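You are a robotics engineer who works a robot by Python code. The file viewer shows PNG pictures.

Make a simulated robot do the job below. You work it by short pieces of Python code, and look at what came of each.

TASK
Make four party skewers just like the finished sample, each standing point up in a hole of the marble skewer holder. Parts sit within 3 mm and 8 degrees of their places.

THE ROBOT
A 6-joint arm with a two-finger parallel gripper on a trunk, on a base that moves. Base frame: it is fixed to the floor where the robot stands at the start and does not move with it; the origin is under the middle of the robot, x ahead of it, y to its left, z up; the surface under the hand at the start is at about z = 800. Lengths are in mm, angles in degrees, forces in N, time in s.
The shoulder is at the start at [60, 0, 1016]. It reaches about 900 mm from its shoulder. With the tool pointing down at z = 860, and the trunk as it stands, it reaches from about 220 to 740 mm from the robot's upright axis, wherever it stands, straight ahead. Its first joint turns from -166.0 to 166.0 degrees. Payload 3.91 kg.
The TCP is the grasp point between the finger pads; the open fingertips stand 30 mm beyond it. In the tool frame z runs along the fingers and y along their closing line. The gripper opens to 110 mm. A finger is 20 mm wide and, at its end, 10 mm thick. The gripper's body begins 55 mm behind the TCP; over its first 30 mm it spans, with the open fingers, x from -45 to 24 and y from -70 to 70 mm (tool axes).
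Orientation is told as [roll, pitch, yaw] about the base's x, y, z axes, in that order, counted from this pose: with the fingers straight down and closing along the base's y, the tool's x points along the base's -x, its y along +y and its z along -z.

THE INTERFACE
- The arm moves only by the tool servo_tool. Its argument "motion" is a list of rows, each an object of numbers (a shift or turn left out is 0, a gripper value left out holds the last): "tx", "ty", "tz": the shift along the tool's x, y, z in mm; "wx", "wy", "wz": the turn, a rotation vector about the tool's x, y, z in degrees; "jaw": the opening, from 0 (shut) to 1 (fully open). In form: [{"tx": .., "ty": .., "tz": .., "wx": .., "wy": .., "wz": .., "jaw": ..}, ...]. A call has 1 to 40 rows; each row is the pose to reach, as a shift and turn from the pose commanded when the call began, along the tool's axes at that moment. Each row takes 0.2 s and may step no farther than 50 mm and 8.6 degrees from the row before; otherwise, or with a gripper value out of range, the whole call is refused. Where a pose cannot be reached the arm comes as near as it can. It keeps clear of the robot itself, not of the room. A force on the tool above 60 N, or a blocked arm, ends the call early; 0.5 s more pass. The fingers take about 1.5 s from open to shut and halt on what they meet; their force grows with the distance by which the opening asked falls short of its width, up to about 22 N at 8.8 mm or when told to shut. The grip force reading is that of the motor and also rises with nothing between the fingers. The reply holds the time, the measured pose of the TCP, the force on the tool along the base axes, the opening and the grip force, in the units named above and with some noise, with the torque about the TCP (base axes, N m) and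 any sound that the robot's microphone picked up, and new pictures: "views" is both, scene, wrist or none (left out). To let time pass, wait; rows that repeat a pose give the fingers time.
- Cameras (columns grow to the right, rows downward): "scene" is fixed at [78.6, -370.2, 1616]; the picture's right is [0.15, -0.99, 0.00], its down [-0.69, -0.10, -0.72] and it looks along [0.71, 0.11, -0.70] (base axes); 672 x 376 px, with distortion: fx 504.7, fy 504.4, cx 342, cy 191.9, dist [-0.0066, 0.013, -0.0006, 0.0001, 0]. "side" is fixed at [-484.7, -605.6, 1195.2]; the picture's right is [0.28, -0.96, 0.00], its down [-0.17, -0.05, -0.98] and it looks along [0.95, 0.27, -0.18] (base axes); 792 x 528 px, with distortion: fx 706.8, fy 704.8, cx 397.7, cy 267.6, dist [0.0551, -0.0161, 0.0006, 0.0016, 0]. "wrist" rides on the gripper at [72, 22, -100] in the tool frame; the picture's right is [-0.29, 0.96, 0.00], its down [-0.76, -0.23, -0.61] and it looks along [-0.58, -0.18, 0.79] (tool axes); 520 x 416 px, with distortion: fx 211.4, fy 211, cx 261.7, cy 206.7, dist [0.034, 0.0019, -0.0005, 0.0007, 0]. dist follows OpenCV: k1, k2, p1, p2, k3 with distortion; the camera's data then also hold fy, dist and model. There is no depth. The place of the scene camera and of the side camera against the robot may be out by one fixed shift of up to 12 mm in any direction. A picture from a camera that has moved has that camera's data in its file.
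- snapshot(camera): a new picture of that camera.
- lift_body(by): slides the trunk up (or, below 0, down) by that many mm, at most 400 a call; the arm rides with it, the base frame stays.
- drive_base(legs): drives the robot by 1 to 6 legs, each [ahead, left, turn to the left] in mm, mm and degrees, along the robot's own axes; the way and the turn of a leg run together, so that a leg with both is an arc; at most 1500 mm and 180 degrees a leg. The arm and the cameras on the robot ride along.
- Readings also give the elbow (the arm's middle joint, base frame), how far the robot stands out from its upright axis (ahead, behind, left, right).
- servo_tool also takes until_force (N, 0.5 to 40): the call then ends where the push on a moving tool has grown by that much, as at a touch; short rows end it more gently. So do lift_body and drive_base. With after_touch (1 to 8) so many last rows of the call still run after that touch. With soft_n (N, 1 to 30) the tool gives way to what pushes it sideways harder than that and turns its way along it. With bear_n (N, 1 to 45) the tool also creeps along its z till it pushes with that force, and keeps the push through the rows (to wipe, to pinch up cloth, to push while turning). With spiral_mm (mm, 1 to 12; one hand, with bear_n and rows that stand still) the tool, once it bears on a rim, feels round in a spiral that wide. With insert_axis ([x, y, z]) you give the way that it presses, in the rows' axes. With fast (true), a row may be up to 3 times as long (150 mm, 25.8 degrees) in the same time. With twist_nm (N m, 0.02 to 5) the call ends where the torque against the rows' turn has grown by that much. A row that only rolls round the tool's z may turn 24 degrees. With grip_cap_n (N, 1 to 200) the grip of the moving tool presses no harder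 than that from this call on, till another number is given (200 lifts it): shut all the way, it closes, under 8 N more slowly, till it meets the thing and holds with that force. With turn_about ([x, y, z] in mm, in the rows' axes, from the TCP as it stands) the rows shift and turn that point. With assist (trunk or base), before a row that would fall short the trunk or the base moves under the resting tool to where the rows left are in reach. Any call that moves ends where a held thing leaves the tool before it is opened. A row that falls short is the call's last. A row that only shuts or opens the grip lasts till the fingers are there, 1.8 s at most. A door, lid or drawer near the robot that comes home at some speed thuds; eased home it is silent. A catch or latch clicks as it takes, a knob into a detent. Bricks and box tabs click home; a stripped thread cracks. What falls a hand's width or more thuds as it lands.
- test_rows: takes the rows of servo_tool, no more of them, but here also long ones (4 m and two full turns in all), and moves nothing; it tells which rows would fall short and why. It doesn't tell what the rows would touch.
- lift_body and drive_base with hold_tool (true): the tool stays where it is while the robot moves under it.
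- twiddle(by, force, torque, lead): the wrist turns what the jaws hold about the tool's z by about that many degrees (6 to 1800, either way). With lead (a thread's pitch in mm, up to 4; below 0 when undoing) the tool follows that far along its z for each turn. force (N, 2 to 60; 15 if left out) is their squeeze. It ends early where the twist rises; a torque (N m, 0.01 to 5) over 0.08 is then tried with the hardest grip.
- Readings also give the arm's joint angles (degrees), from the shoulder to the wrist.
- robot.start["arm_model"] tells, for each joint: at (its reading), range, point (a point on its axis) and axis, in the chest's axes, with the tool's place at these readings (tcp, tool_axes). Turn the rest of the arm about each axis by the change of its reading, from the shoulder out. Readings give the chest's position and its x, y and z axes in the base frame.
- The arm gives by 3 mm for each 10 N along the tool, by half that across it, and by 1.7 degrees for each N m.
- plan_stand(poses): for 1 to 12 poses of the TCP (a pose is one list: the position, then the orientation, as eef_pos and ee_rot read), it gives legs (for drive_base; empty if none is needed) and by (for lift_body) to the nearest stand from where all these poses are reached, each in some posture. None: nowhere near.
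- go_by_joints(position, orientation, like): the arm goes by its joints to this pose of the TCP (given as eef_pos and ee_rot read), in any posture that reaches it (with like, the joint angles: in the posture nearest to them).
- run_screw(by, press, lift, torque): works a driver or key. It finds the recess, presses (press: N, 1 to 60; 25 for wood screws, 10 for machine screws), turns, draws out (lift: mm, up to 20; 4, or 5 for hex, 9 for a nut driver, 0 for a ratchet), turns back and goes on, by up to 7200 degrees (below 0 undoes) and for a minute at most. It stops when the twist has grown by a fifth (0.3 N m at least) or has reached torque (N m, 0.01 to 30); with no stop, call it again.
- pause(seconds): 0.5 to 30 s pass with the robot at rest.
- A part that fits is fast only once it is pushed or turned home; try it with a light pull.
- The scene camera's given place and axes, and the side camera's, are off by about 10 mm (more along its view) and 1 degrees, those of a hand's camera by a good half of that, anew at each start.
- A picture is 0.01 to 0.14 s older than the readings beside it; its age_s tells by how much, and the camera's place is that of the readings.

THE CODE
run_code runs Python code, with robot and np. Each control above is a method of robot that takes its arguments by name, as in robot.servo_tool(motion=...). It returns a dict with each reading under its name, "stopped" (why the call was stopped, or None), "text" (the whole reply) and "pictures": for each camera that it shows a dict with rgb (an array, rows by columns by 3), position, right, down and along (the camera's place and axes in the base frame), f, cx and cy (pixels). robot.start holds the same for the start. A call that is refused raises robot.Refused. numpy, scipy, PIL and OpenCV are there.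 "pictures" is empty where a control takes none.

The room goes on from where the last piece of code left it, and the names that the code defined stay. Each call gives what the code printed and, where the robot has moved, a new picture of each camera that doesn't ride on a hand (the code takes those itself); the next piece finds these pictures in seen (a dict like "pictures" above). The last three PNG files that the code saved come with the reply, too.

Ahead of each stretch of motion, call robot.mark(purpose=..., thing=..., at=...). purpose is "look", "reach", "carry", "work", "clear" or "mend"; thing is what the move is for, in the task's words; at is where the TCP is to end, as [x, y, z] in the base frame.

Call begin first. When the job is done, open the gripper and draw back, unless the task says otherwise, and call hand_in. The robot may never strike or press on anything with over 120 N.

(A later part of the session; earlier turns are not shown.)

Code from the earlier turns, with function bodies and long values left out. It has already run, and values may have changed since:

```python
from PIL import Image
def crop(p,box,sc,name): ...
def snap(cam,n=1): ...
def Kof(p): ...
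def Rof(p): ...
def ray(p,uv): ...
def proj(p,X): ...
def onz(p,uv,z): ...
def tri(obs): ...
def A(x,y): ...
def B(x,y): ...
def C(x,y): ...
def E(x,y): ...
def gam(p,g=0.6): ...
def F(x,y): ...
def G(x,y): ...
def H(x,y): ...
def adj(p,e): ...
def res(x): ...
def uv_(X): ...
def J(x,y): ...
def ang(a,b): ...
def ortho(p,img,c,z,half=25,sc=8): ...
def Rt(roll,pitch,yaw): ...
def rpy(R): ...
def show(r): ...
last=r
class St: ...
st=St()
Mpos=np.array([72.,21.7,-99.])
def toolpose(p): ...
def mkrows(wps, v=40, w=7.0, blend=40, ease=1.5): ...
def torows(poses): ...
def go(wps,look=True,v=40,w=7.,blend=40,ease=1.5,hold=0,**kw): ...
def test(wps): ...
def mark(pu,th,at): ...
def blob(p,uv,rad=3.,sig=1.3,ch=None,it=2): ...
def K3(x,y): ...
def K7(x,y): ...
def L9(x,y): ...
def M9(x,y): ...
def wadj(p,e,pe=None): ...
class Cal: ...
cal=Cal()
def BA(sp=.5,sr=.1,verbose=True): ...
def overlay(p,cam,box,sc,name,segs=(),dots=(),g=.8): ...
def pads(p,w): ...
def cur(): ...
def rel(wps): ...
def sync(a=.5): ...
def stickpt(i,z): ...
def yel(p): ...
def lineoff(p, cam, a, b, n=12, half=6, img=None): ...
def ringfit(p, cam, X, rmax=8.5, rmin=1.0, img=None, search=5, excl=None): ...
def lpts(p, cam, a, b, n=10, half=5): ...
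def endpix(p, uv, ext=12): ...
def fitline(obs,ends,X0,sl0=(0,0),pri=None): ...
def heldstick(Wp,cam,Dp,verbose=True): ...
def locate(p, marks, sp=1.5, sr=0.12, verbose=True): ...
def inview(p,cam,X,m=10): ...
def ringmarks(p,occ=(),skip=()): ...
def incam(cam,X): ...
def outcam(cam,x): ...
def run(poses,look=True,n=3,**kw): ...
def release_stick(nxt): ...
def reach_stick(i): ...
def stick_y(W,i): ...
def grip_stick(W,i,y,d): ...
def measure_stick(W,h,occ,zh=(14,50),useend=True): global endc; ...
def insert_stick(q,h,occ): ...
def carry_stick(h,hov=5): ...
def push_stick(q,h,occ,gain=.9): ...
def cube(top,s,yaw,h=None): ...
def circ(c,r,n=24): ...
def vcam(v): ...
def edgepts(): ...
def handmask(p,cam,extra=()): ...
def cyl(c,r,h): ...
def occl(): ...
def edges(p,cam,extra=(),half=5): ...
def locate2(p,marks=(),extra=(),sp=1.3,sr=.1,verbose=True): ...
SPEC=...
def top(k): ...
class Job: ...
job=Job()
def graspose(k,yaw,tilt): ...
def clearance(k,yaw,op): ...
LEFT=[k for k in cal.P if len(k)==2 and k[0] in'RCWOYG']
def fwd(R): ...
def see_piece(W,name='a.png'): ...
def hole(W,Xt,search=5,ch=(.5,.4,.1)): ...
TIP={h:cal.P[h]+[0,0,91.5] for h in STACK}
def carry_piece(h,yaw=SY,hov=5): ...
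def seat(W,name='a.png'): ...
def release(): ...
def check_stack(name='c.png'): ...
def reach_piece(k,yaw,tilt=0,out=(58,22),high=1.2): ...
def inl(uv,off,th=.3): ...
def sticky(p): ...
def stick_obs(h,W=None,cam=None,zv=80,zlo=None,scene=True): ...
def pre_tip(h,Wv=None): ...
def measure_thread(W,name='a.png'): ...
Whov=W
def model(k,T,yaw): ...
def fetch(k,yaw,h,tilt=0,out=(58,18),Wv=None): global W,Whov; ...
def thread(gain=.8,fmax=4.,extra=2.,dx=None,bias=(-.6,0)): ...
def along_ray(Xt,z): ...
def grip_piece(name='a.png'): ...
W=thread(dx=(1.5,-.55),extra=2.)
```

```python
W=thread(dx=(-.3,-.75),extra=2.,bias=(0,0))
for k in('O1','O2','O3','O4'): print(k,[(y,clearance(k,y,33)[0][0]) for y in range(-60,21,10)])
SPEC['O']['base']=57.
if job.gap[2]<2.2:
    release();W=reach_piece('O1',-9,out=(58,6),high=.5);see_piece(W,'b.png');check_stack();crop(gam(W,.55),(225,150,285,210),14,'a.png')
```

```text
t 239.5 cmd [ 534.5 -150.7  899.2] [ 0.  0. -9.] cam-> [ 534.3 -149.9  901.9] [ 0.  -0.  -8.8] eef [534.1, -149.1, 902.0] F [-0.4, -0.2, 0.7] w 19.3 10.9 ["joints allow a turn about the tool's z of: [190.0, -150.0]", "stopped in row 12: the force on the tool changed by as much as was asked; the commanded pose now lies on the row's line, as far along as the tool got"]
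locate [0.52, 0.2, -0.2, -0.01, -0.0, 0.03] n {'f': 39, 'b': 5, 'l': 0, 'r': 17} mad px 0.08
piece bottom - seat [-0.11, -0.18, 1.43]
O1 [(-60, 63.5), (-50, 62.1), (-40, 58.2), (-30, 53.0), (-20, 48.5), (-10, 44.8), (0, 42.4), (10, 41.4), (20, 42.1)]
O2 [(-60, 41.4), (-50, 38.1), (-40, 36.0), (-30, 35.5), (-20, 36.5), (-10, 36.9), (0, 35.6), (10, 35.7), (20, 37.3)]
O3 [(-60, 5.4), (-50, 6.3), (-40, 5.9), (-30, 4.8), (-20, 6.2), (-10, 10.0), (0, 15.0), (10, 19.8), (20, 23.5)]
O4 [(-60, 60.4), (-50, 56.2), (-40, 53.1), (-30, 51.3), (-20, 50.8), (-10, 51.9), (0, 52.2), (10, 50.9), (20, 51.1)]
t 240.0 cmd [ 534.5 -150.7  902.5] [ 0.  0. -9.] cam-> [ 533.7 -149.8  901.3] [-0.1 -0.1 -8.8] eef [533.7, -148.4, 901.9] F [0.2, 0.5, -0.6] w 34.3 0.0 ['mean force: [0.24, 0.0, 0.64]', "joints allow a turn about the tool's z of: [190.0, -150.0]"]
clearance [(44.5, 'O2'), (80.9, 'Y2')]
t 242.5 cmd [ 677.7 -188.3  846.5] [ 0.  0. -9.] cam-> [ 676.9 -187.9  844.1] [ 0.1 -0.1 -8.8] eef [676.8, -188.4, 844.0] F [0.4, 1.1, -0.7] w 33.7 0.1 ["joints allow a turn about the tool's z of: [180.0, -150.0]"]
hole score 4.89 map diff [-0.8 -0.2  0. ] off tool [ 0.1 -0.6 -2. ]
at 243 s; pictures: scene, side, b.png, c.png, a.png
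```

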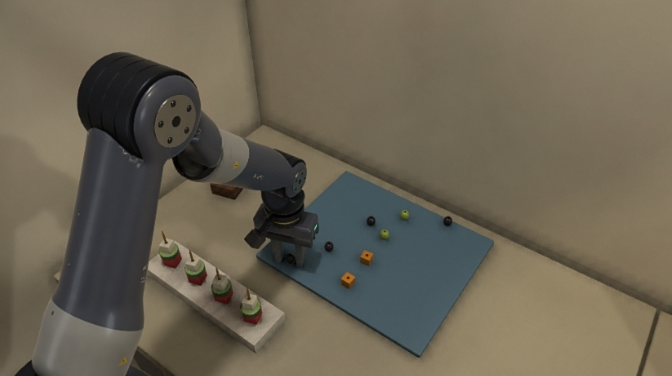

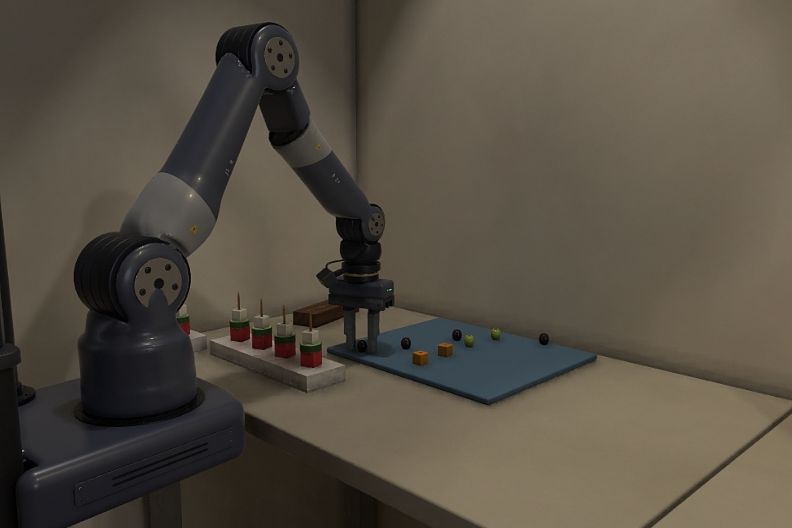

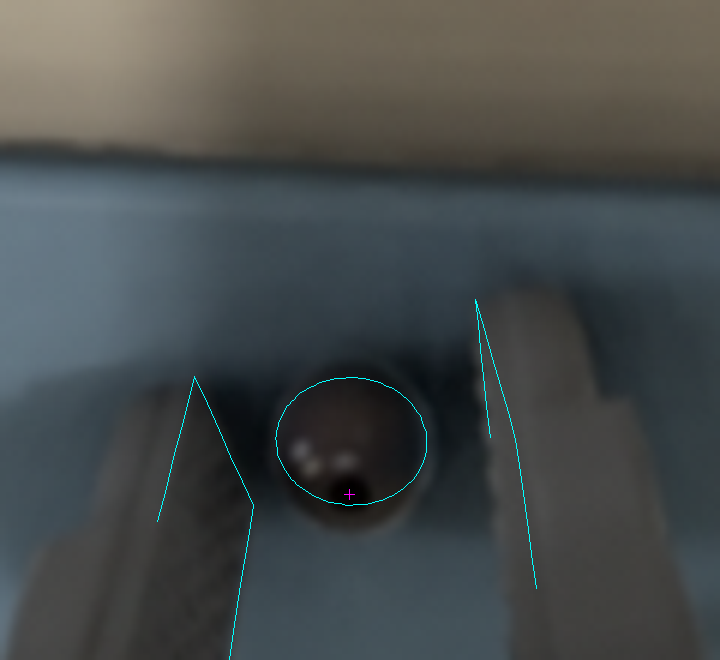

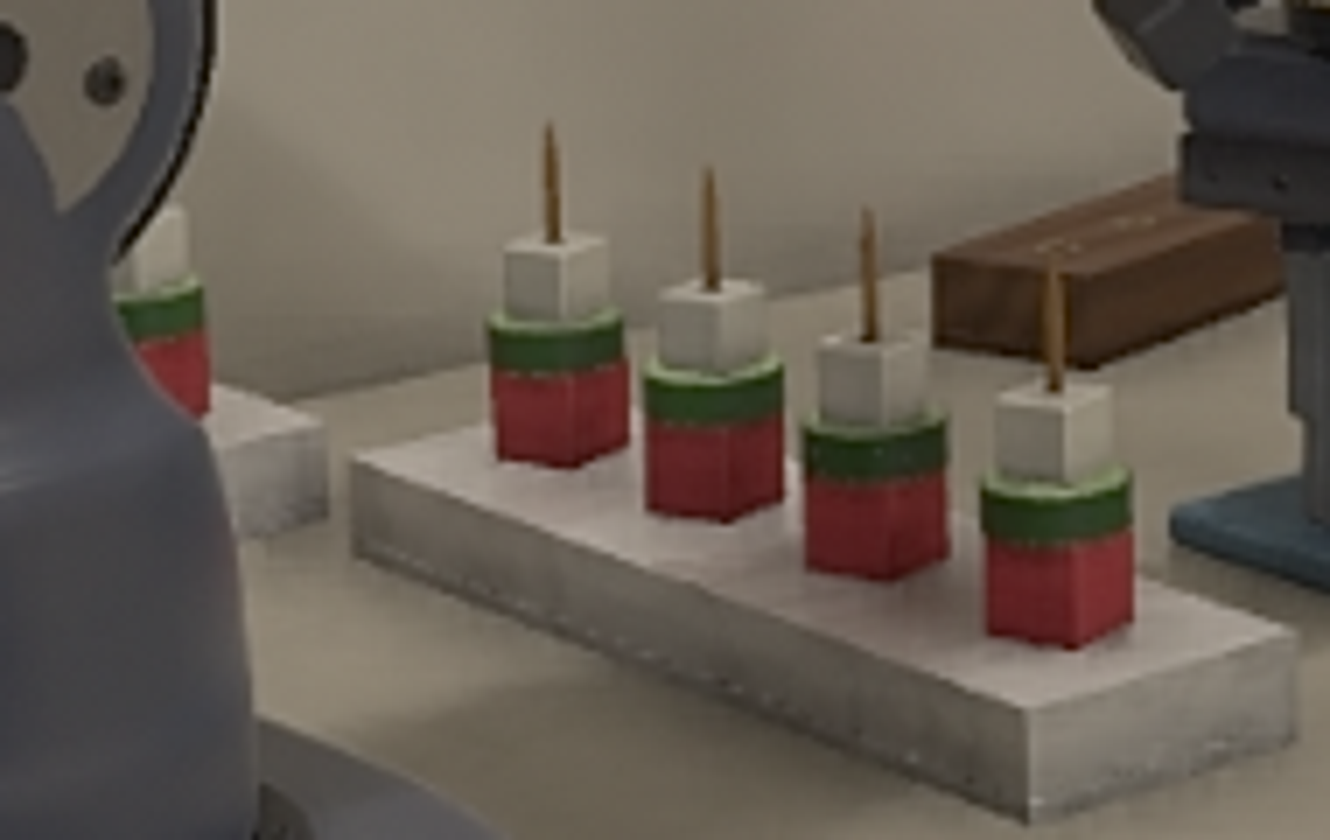

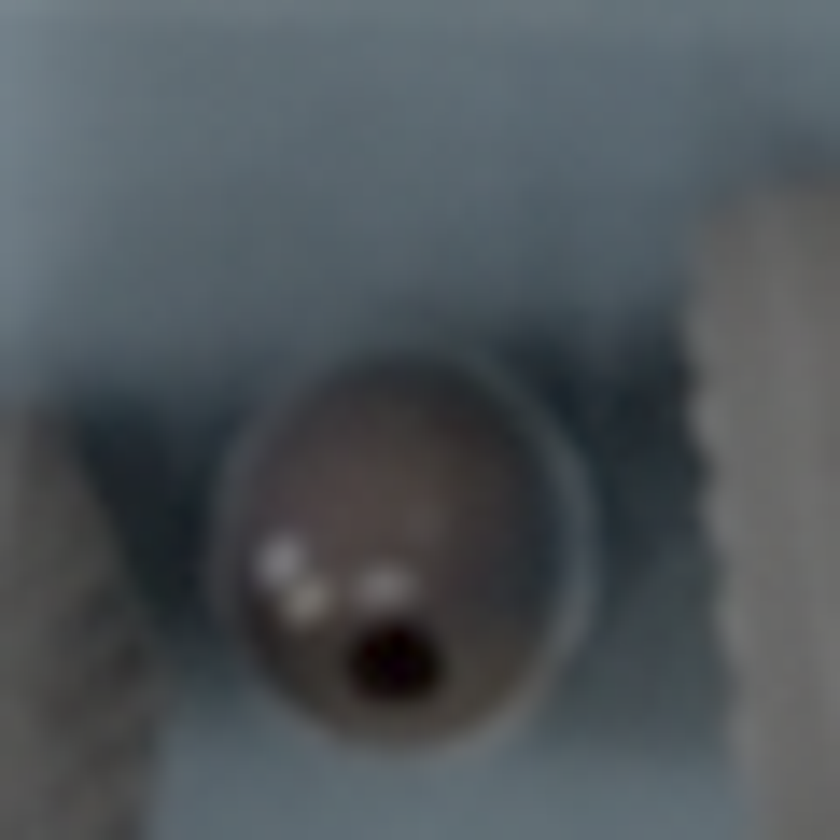

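```python
def olive_top(W,Xt):
    tp,R=toolpose(W);Y,uv,dia=hole(W,Xt,2.5);print('hole moved',(R.T@(Y-tp)-Xt).round(2).tolist(),'dia',round(dia,1));return Y
def model(k,T,yaw):
    s=SPEC[k[0]]
    if k[0] in'RW': return cube(T,s['w'],yaw)
    if k[0]=='C': return circ(T,17.1)+circ(T-[0,0,s['H']],17.1)
    return circ(T-[0,0,10.75],9.5)+circ(T-[0,0,21.5],2.5,10)+circ(T,2.5,10)+circ(T-[0,0,18],7.4)
job.off[2]=-1.
pre_tip('h4')
W=grip_piece('b.png');crop(gam(W,.55),(225,150,285,210),14,'a.png')
```

```text
D 63 83 [0.0, 0.0, 0.1, 0.1, 0.1, 0.0, -0.0, -0.1, -0.2, -0.2] 10
tip-hole [0.58, -1.56, 91.5] res 0.8
t 243.9 cmd [ 677.6 -188.8  847.5] [ 0.  0. -9.] cam-> [ 677.8 -187.2  847.1] [ 0.1  0.2 -8.8] eef [677.9, -187.2, 845.8] F [-0.3, -0.7, 0.1] w 18.1 8.8 ["joints allow a turn about the tool's z of: [180.0, -150.0]"]
held top (tool) [0.24, 0.1, 12.85] hole dia 5.9 z [845.1 845.3 847.1 846.1]
at 244 s; pictures: scene, side, b.png, a.png
```

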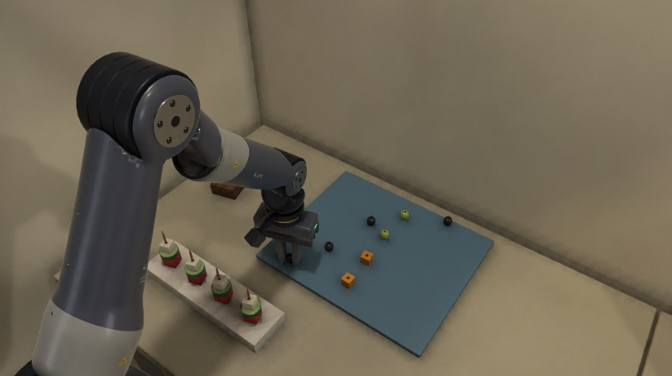

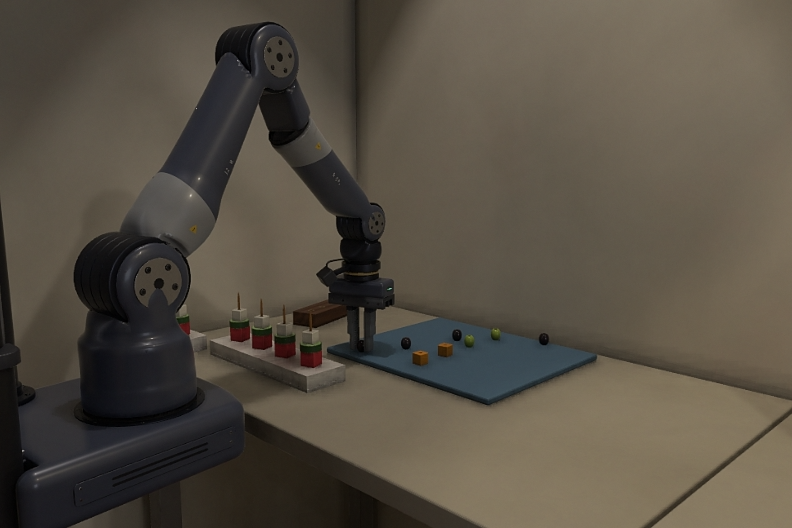

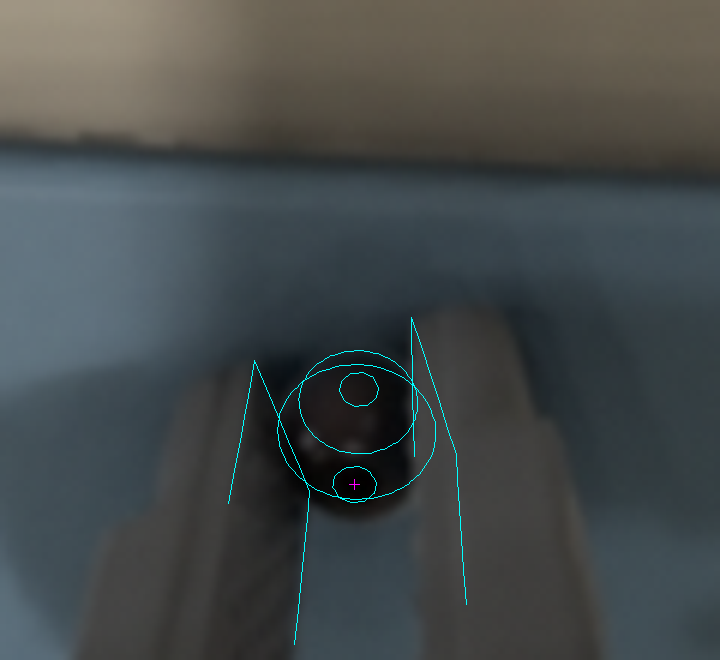

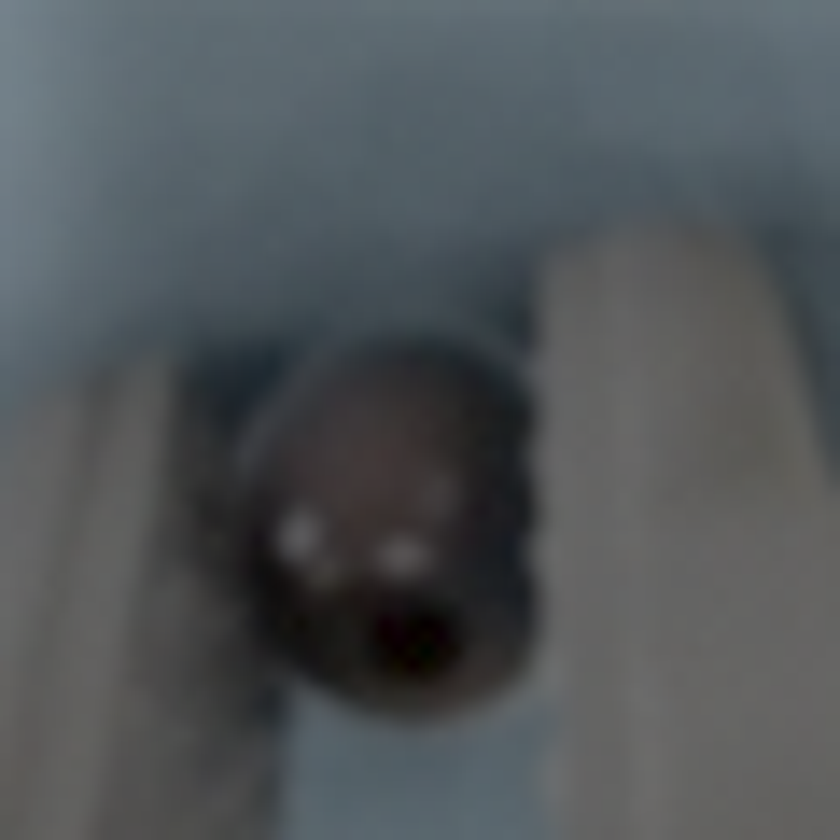

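```python
W=carry_piece('h4');measure_thread(W);Whov=W;crop(gam(W,.55),(225,150,285,210),14,'b.png')
```

```text
t 246.6 cmd [ 536.5 -151.1  958.1] [ 0.  0. -9.] cam-> [ 535.  -151.7  957.2] [ 0.1  0.1 -8.8] eef [534.7, -151.1, 958.6] F [-0.3, -0.4, -1.0] w 18.1 8.1 ["joints allow a turn about the tool's z of: [190.0, -150.0]"]
hole moved [-1.13, -0.82, -0.0] dia 6.6
locate [0.42, 0.16, -0.18, -0.0, -0.01, 0.04] n {'f': 47, 'b': 8, 'l': 8, 'r': 22} mad px 0.07
W 64 80 [0.5, 0.6, 0.6, 0.6, 0.6, 0.6, 0.7, 0.7, 0.7, 0.7] 10
D 63 83 [0.1, 0.1, 0.2, 0.2, 0.1, 0.1, 0.0, -0.1, -0.2, -0.2] 10
tip-hole [-0.11, -1.93, 91.5] res 1.2
piece bottom-tip [0.7, -1.03, 3.96] lean [-0.1, 0.05]
at 247 s; pictures: scene, side, a.png, b.png
```

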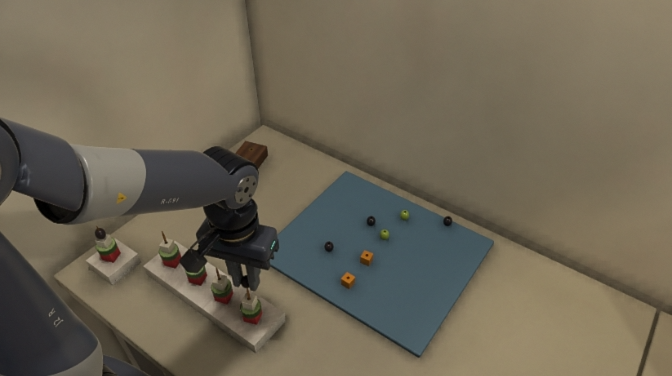

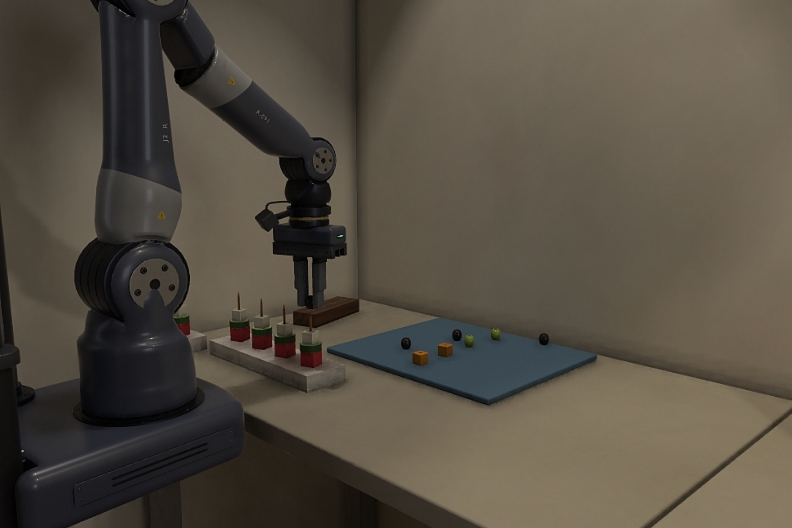

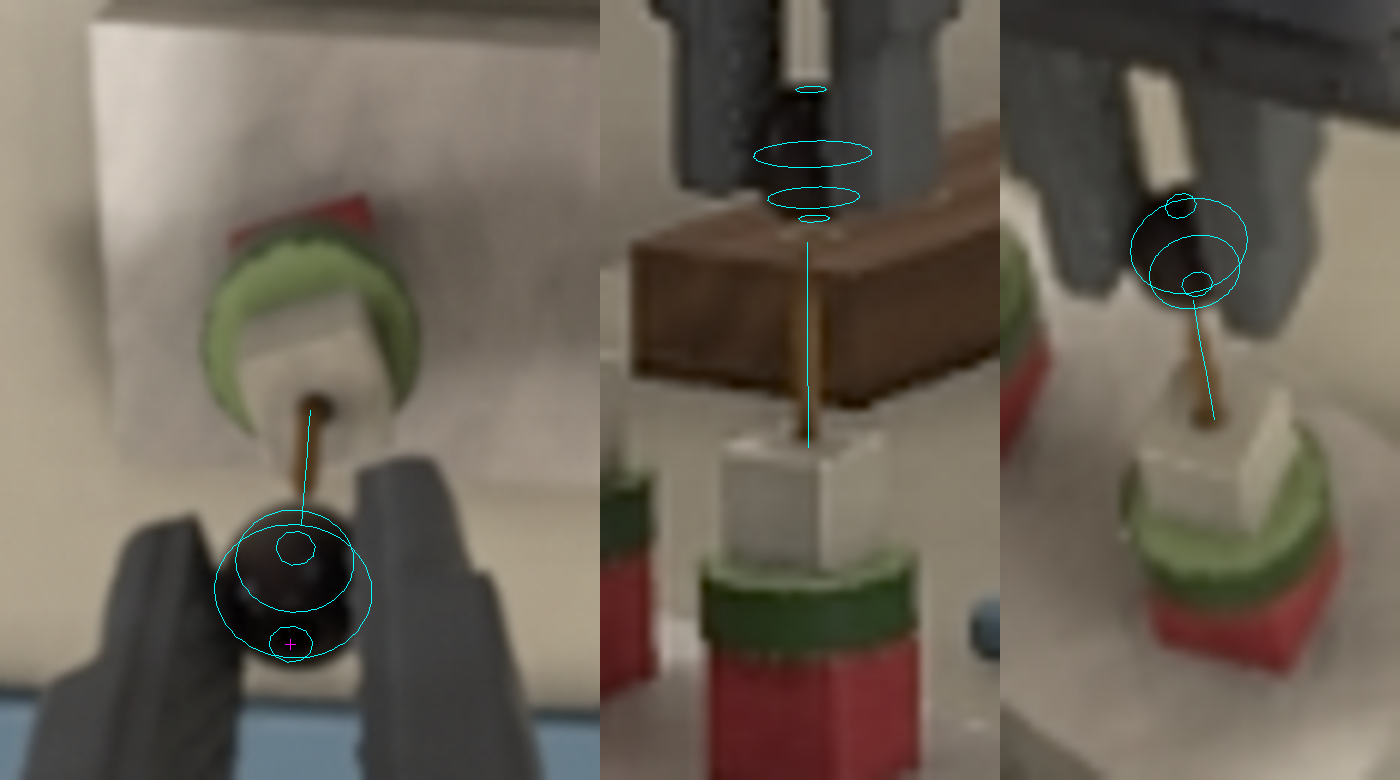

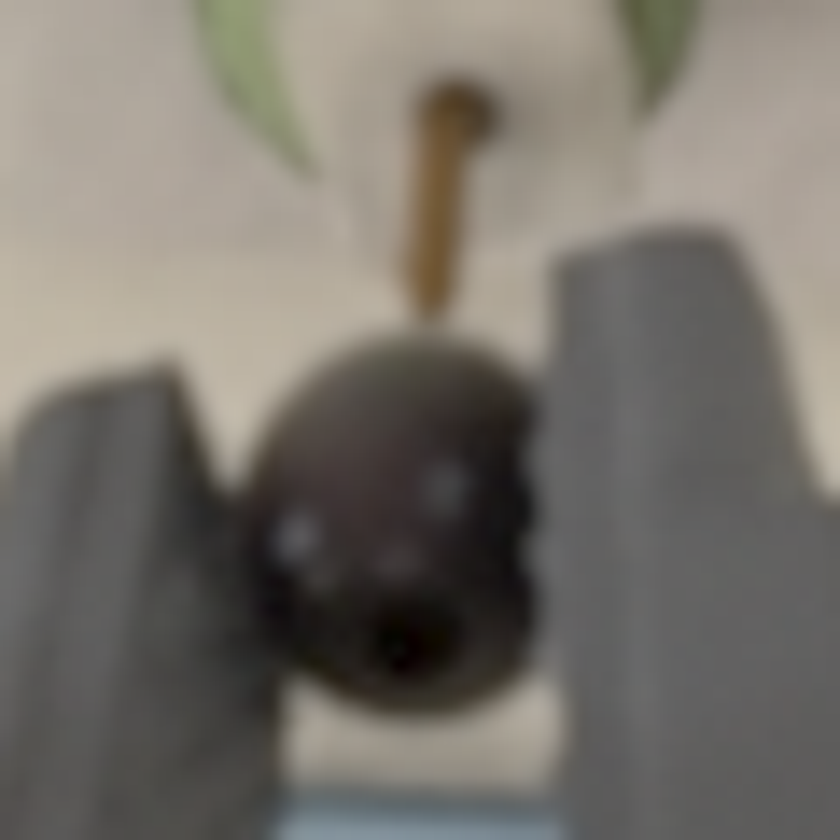

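```python
def olive_top(W,Xt):
    tp,R=toolpose(W);return tp+R@Xt
measure_thread(W,'b.png')
if np.hypot(*job.err[:2])<1.5: W=thread(gain=.8,extra=1.5,bias=(0,0),fmax=3.5)
```

```text
locate [0.42, 0.16, -0.18, -0.0, -0.01, 0.04] n {'f': 47, 'b': 8, 'l': 8, 'r': 22} mad px 0.07
W 64 79 [-0.0, 0.0, 0.0, 0.0, -0.0, -0.0, -0.0, 0.0, 0.0, -0.0] 10
D 63 83 [0.0, 0.1, 0.1, 0.1, 0.1, 0.0, -0.0, -0.1, -0.2, -0.3] 10
tip-hole [-0.14, -1.91, 91.5] res 1.2
piece bottom-tip [-0.26, -0.06, 3.96] lean [-0.1, 0.05]
t 249.4 cmd [ 536.8 -149.1  918.1] [ 0.  0. -9.] cam-> [ 536.  -148.4  920.8] [-0.1  0.1 -8.8] eef [534.1, -148.0, 920.2] F [0.2, 0.4, 1.9] w 18.1 8.4 ["joints allow a turn about the tool's z of: [190.0, -150.0]", "stopped in row 9: the force on the tool changed by as much as was asked; the commanded pose now lies on the row's line, as far along as the tool got"]
locate [-0.26, -0.21, -0.68, -0.01, 0.02, 0.03] n {'f': 42, 'b': 5, 'l': 0, 'r': 18} mad px 0.06
piece bottom - seat [-0.14, 0.89, 1.47]
at 249 s; pictures: scene, side, b.png, a.png
```

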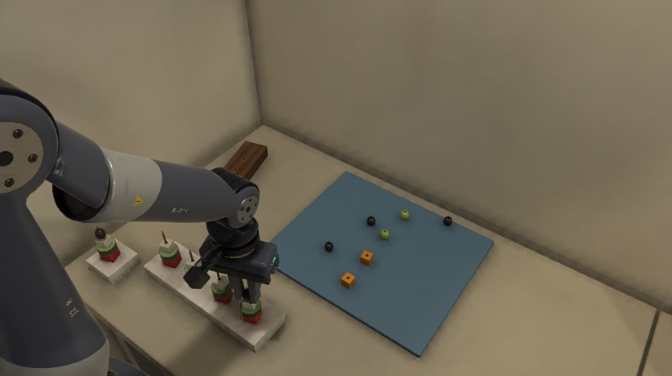

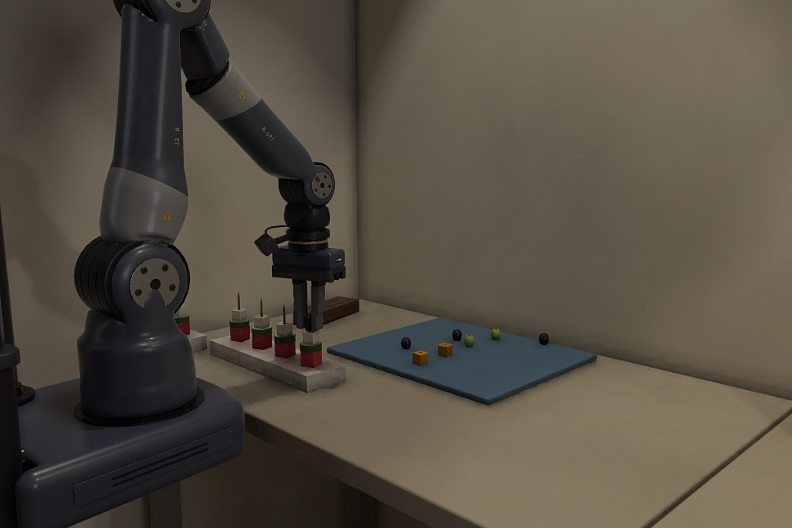

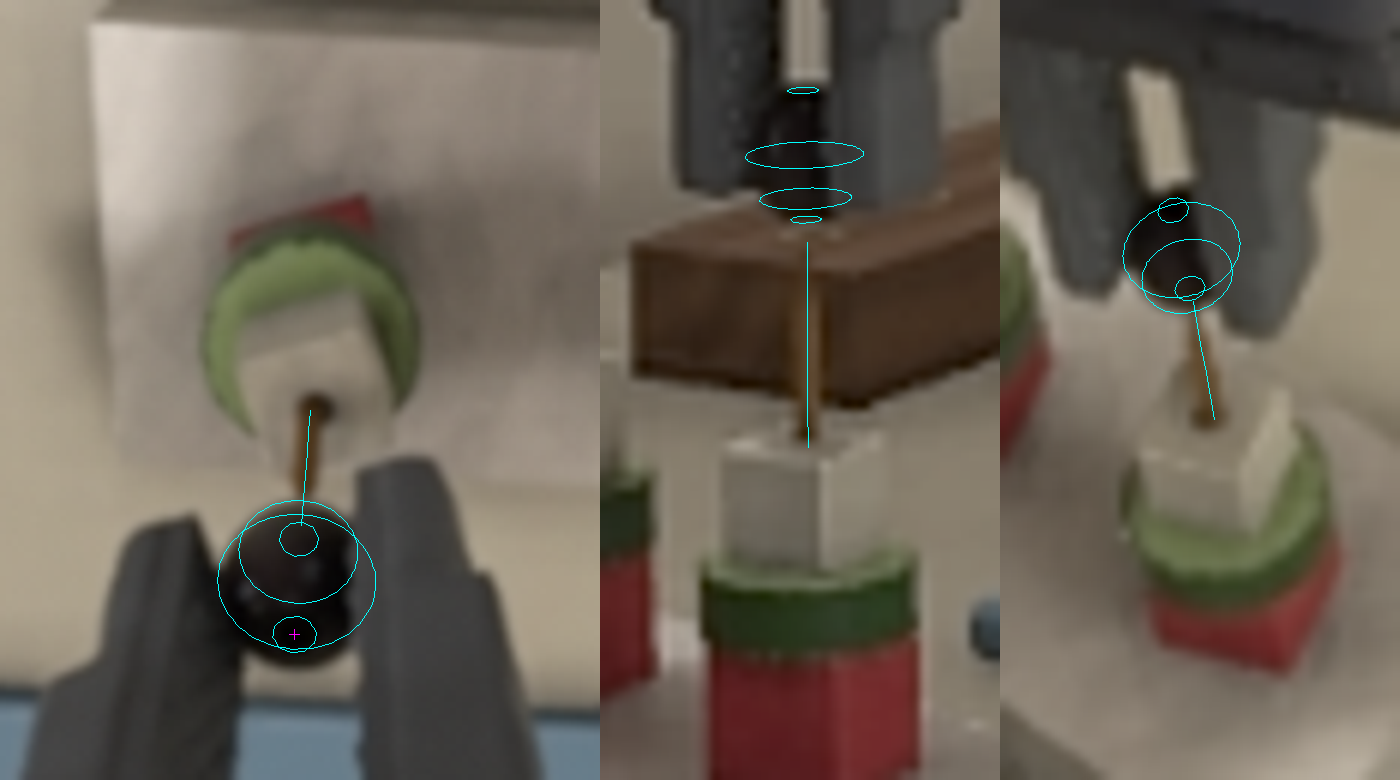

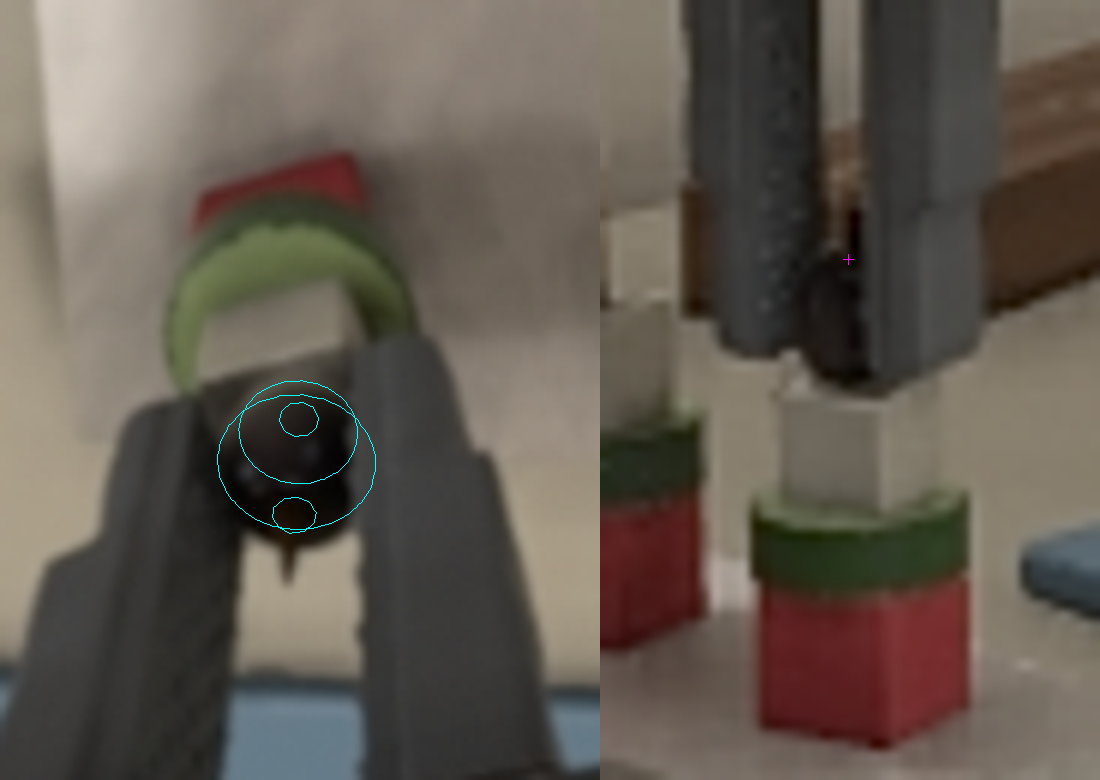

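```python
SPEC['O'].update(base=58.,hf=5.5)
def fetch_olive(k,yaw,h,tilt=0,Wv=None):
    global W,Whov
    release();W=reach_piece(k,yaw,tilt,out=(58,4),high=.5);see_piece(W,'b.png');check_stack();W1_=W
    def panel(v,Xt):
        tp,R=toolpose(v);return np.array(overlay(v,wadj(v,cal.w),(225,150,285,210),8,None,circ(tp+R@Xt,2.5,12),[],g=.5))
    pn=[panel(W,job.top)];Image.fromarray(pn[0]).save('b.png')
    if np.abs(job.off).max()>4.5 or last['stopped'] or tilt: print('LOOK FIRST');return
    pre_tip(h,Wv);W=grip_piece('b.png');pn.append(panel(W,job.top));Image.fromarray(np.hstack(pn)).save('b.png')
    if abs(last['gripper_width']-18.2)>1.5: print('ODD WIDTH');return
    W=carry_piece(h);pn.append(panel(W,job.top));Image.fromarray(np.hstack(pn)).save('b.png');measure_thread(W);Whov=W
fetch_olive('O2',-9,'h3',Wv=Whov)
```

```text
t 249.9 cmd [ 536.8 -149.1  921.2] [ 0.  0. -9.] cam-> [ 536.3 -150.   919.5] [-0.1  0.2 -8.8] eef [535.2, -149.3, 919.8] F [-0.1, 0.2, -0.2] w 32.9 0.0 ['mean force: [-0.14, 0.12, 0.67]', "joints allow a turn about the tool's z of: [190.0, -150.0]"]
clearance [(36.8, 'Y1'), (52.7, 'Y2')]
t 252.8 cmd [ 717.9 -260.3  847.1] [ 0.  0. -9.] cam-> [ 718.  -260.4  847.7] [-0.2 -0.1 -9.3] eef [717.5, -259.2, 847.4] F [-0.3, -0.8, -0.2] w 32.9 0.0 ["joints allow a turn about the tool's z of: [190.0, -150.0]"]
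hole score 4.83 map diff [0.2 0.1 0. ] off tool [-0.1  0.2  1.2]
W 66 82 [0.5, 0.4, 0.4, 0.3, 0.3, 0.5, 0.7, 0.7, 0.6, 0.5] 10
D 63 83 [0.2, 0.2, 0.2, 0.2, 0.2, 0.1, 0.1, 0.1, 0.1, 0.2] 10
tip-hole [-0.03, 0.24, 91.5] res 0.6
t 254.5 cmd [ 718.  -260.2  845.9] [ 0.  0. -9.] cam-> [ 719.1 -260.7  847.3] [-0.1 -0.2 -9.2] eef [717.5, -259.7, 846.1] F [0.3, -0.7, -0.1] w 18.3 8.4 ["joints allow a turn about the tool's z of: [190.0, -150.0]"]
held top (tool) [-0.34, -0.22, 13.65] hole dia 5.7 z [846.6 846.5 847.3 846.4]
t 257.6 cmd [568.7 -87.3 958.9] [ 0.  0. -9.] cam-> [567.8 -87.3 958.9] [-0.1 -0.1 -9.3] eef [566.5, -86.0, 959.1] F [0.4, -0.2, 0.2] w 18.3 8.3 ["joints allow a turn about the tool's z of: [170.0, -160.0]"]
locate [0.31, 0.72, 0.04, 0.01, 0.0, 0.06] n {'f': 47, 'b': 11, 'l': 9, 'r': 13} mad px 0.07
W 64 81 [-0.3, -0.3, -0.3, -0.3, -0.3, -0.3, -0.3, -0.3, -0.3, -0.3] 10
D 63 83 [0.1, 0.1, 0.1, 0.0, -0.0, -0.0, -0.0, -0.0, -0.0, 0.0] 10
tip-hole [0.36, 0.39, 91.5] res 0.4
piece bottom-tip [-0.89, 0.61, 5.01] lean [0.03, 0.0]
at 258 s; pictures: scene, side, c.png, b.png, a.png
```

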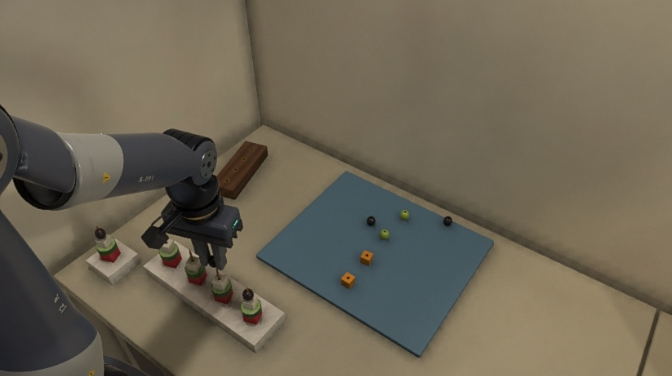

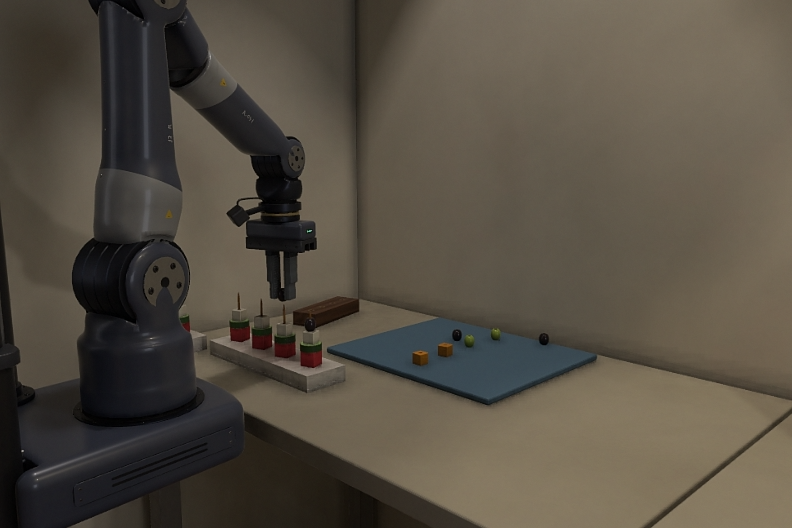

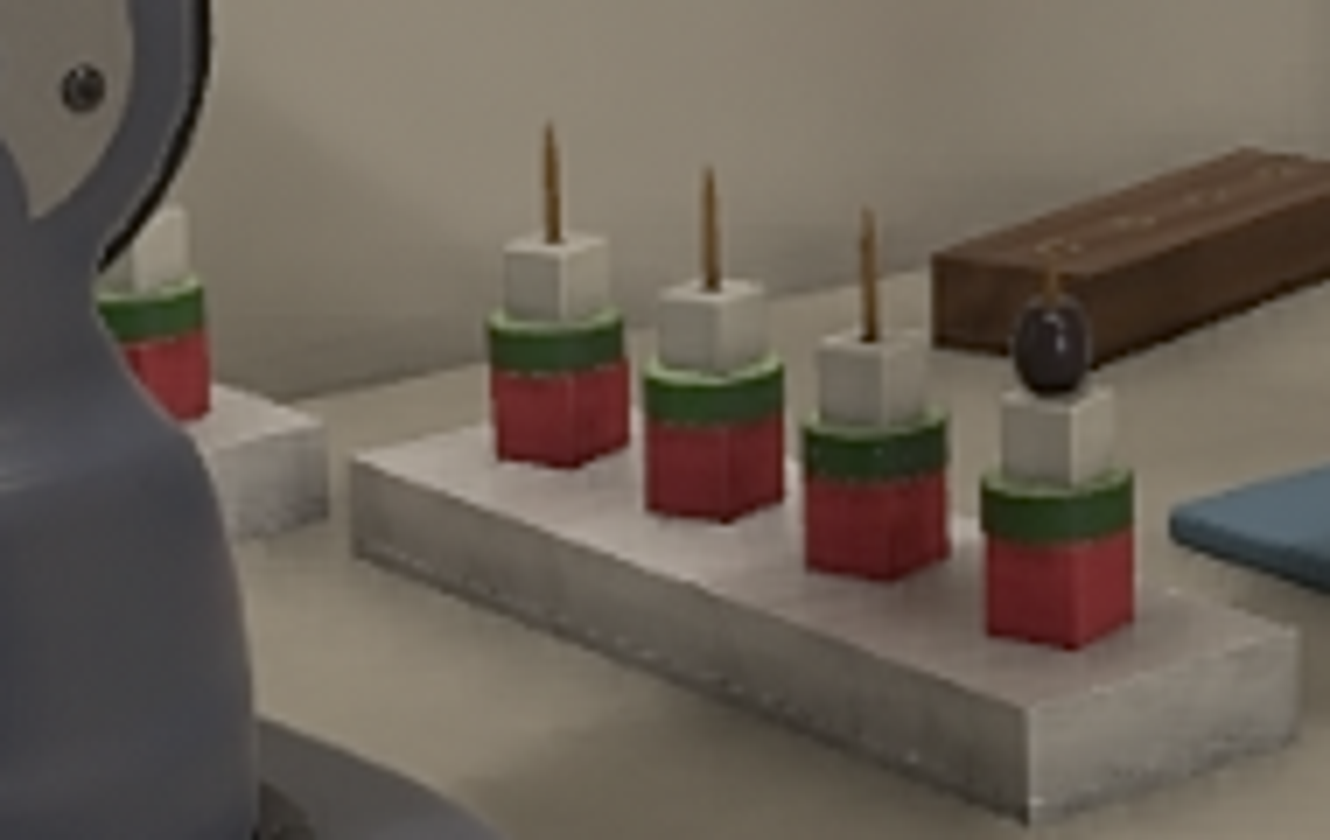

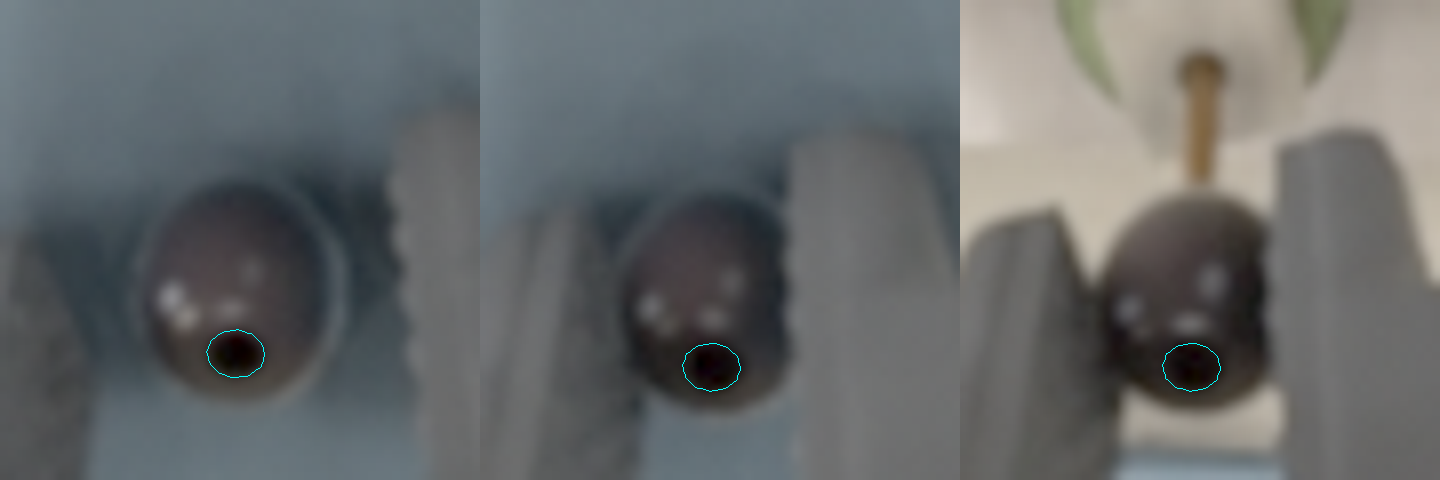

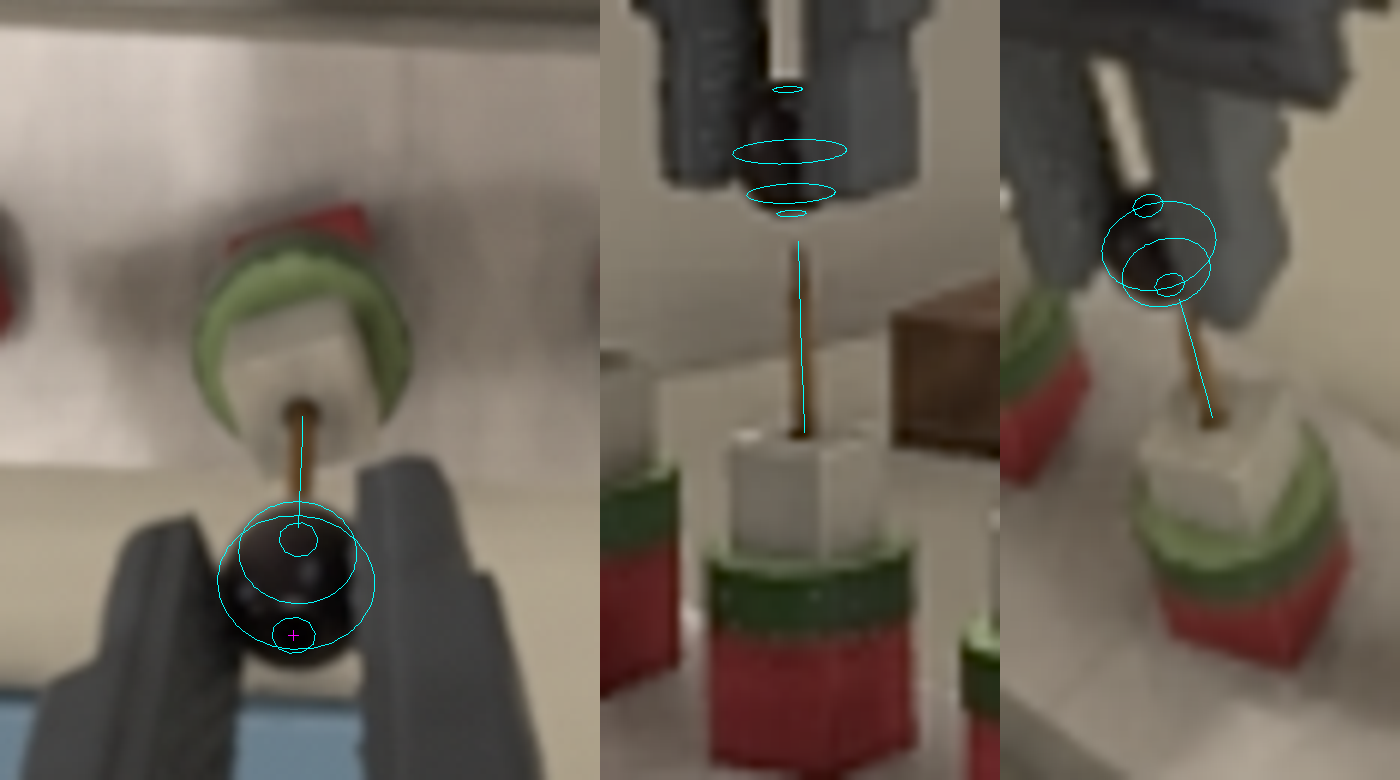

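```python
W=thread(gain=.8,extra=2,bias=(-.4,0),fmax=3.5)
if job.gap[2]<1.8: fetch_olive('O3',5,'h2',Wv=Whov)
```

```text
t 260.1 cmd [568.7 -88.2 918.4] [ 0.  0. -9.] cam-> [568.3 -87.7 921.2] [-0.1 -0.2 -9.3] eef [567.3, -87.2, 920.4] F [1.0, 0.1, 0.1] w 18.3 8.3 ["joints allow a turn about the tool's z of: [170.0, -160.0]"]
locate [0.15, -0.14, -1.03, -0.01, 0.01, 0.03] n {'f': 47, 'b': 7, 'l': 9, 'r': 13} mad px 0.05
piece bottom - seat [-0.25, -0.31, -0.22]
t 260.8 cmd [568.7 -88.2 918.4] [ 0.  0. -9.] cam-> [568.1 -88.5 920.5] [-0.1 -0.1 -9.2] eef [569.2, -88.8, 920.6] F [-0.4, 0.0, 0.5] w 33.5 0.1 ['mean force: [-0.34, -0.3, -0.04]', "joints allow a turn about the tool's z of: [170.0, -160.0]"]
clearance [(17.6, 'G1'), (34.8, 'G2')]
t 264.4 cmd [ 799.3 -339.4  847. ] [0. 0. 5.] cam-> [ 797.2 -339.4  845.2] [-0.1 -0.1  4.8] eef [798.3, -338.1, 847.1] F [0.2, -0.2, -0.3] w 33.5 0.1 ["joints allow a turn about the tool's z of: [210.0, -130.0]"]
hole score 4.81 map diff [-1.7  0.4  0. ] off tool [-0.5  0.4 -1.3]
W 66 82 [-1.3, -1.3, -1.3, -1.3, -1.5, -1.7, -1.7, -1.8, -1.8, -1.9] 10
D 63 83 [-1.0, -1.2, -1.2, -1.2, -1.3, -1.4, -1.4, -1.5, -1.5, -1.5] 10
tip-hole [-0.27, -2.44, 91.5] res 0.7
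t 265.8 cmd [ 799.3 -339.   848.4] [0. 0. 5.] cam-> [ 799.4 -339.5  846.9] [0.1 0.1 4.9] eef [798.0, -339.1, 847.5] F [0.0, -0.2, -0.8] w 18.1 8.0 ["joints allow a turn about the tool's z of: [210.0, -130.0]"]
held top (tool) [-0.34, -0.08, 14.47] hole dia 5.8 z [846.5 848.7 846.9 847.8]
t 269.7 cmd [601.7 -28.5 959.8] [ 0.  0. -9.] cam-> [600.8 -28.5 958.6] [-0.1 -0.2 -8.8] eef [600.4, -27.6, 960.5] F [-0.4, -0.9, -0.4] w 18.1 8.6 ["joints allow a turn about the tool's z of: [160.0, -180.0]"]
locate [0.6, 0.55, 0.72, 0.02, -0.01, 0.0] n {'f': 47, 'b': 11, 'l': 12, 'r': 9} mad px 0.07
W 64 80 [-0.1, -0.1, -0.1, -0.0, -0.0, 0.0, 0.1, 0.0, 0.0, -0.0] 10
D 63 83 [0.1, 0.0, 0.0, 0.0, 0.0, -0.0, -0.0, -0.0, -0.0, -0.0] 10
tip-hole [-0.24, -2.45, 91.5] res 0.5
piece bottom-tip [-0.1, 0.59, 4.54] lean [-0.32, 0.16]
at 270 s; pictures: scene, side, c.png, b.png, a.png
```

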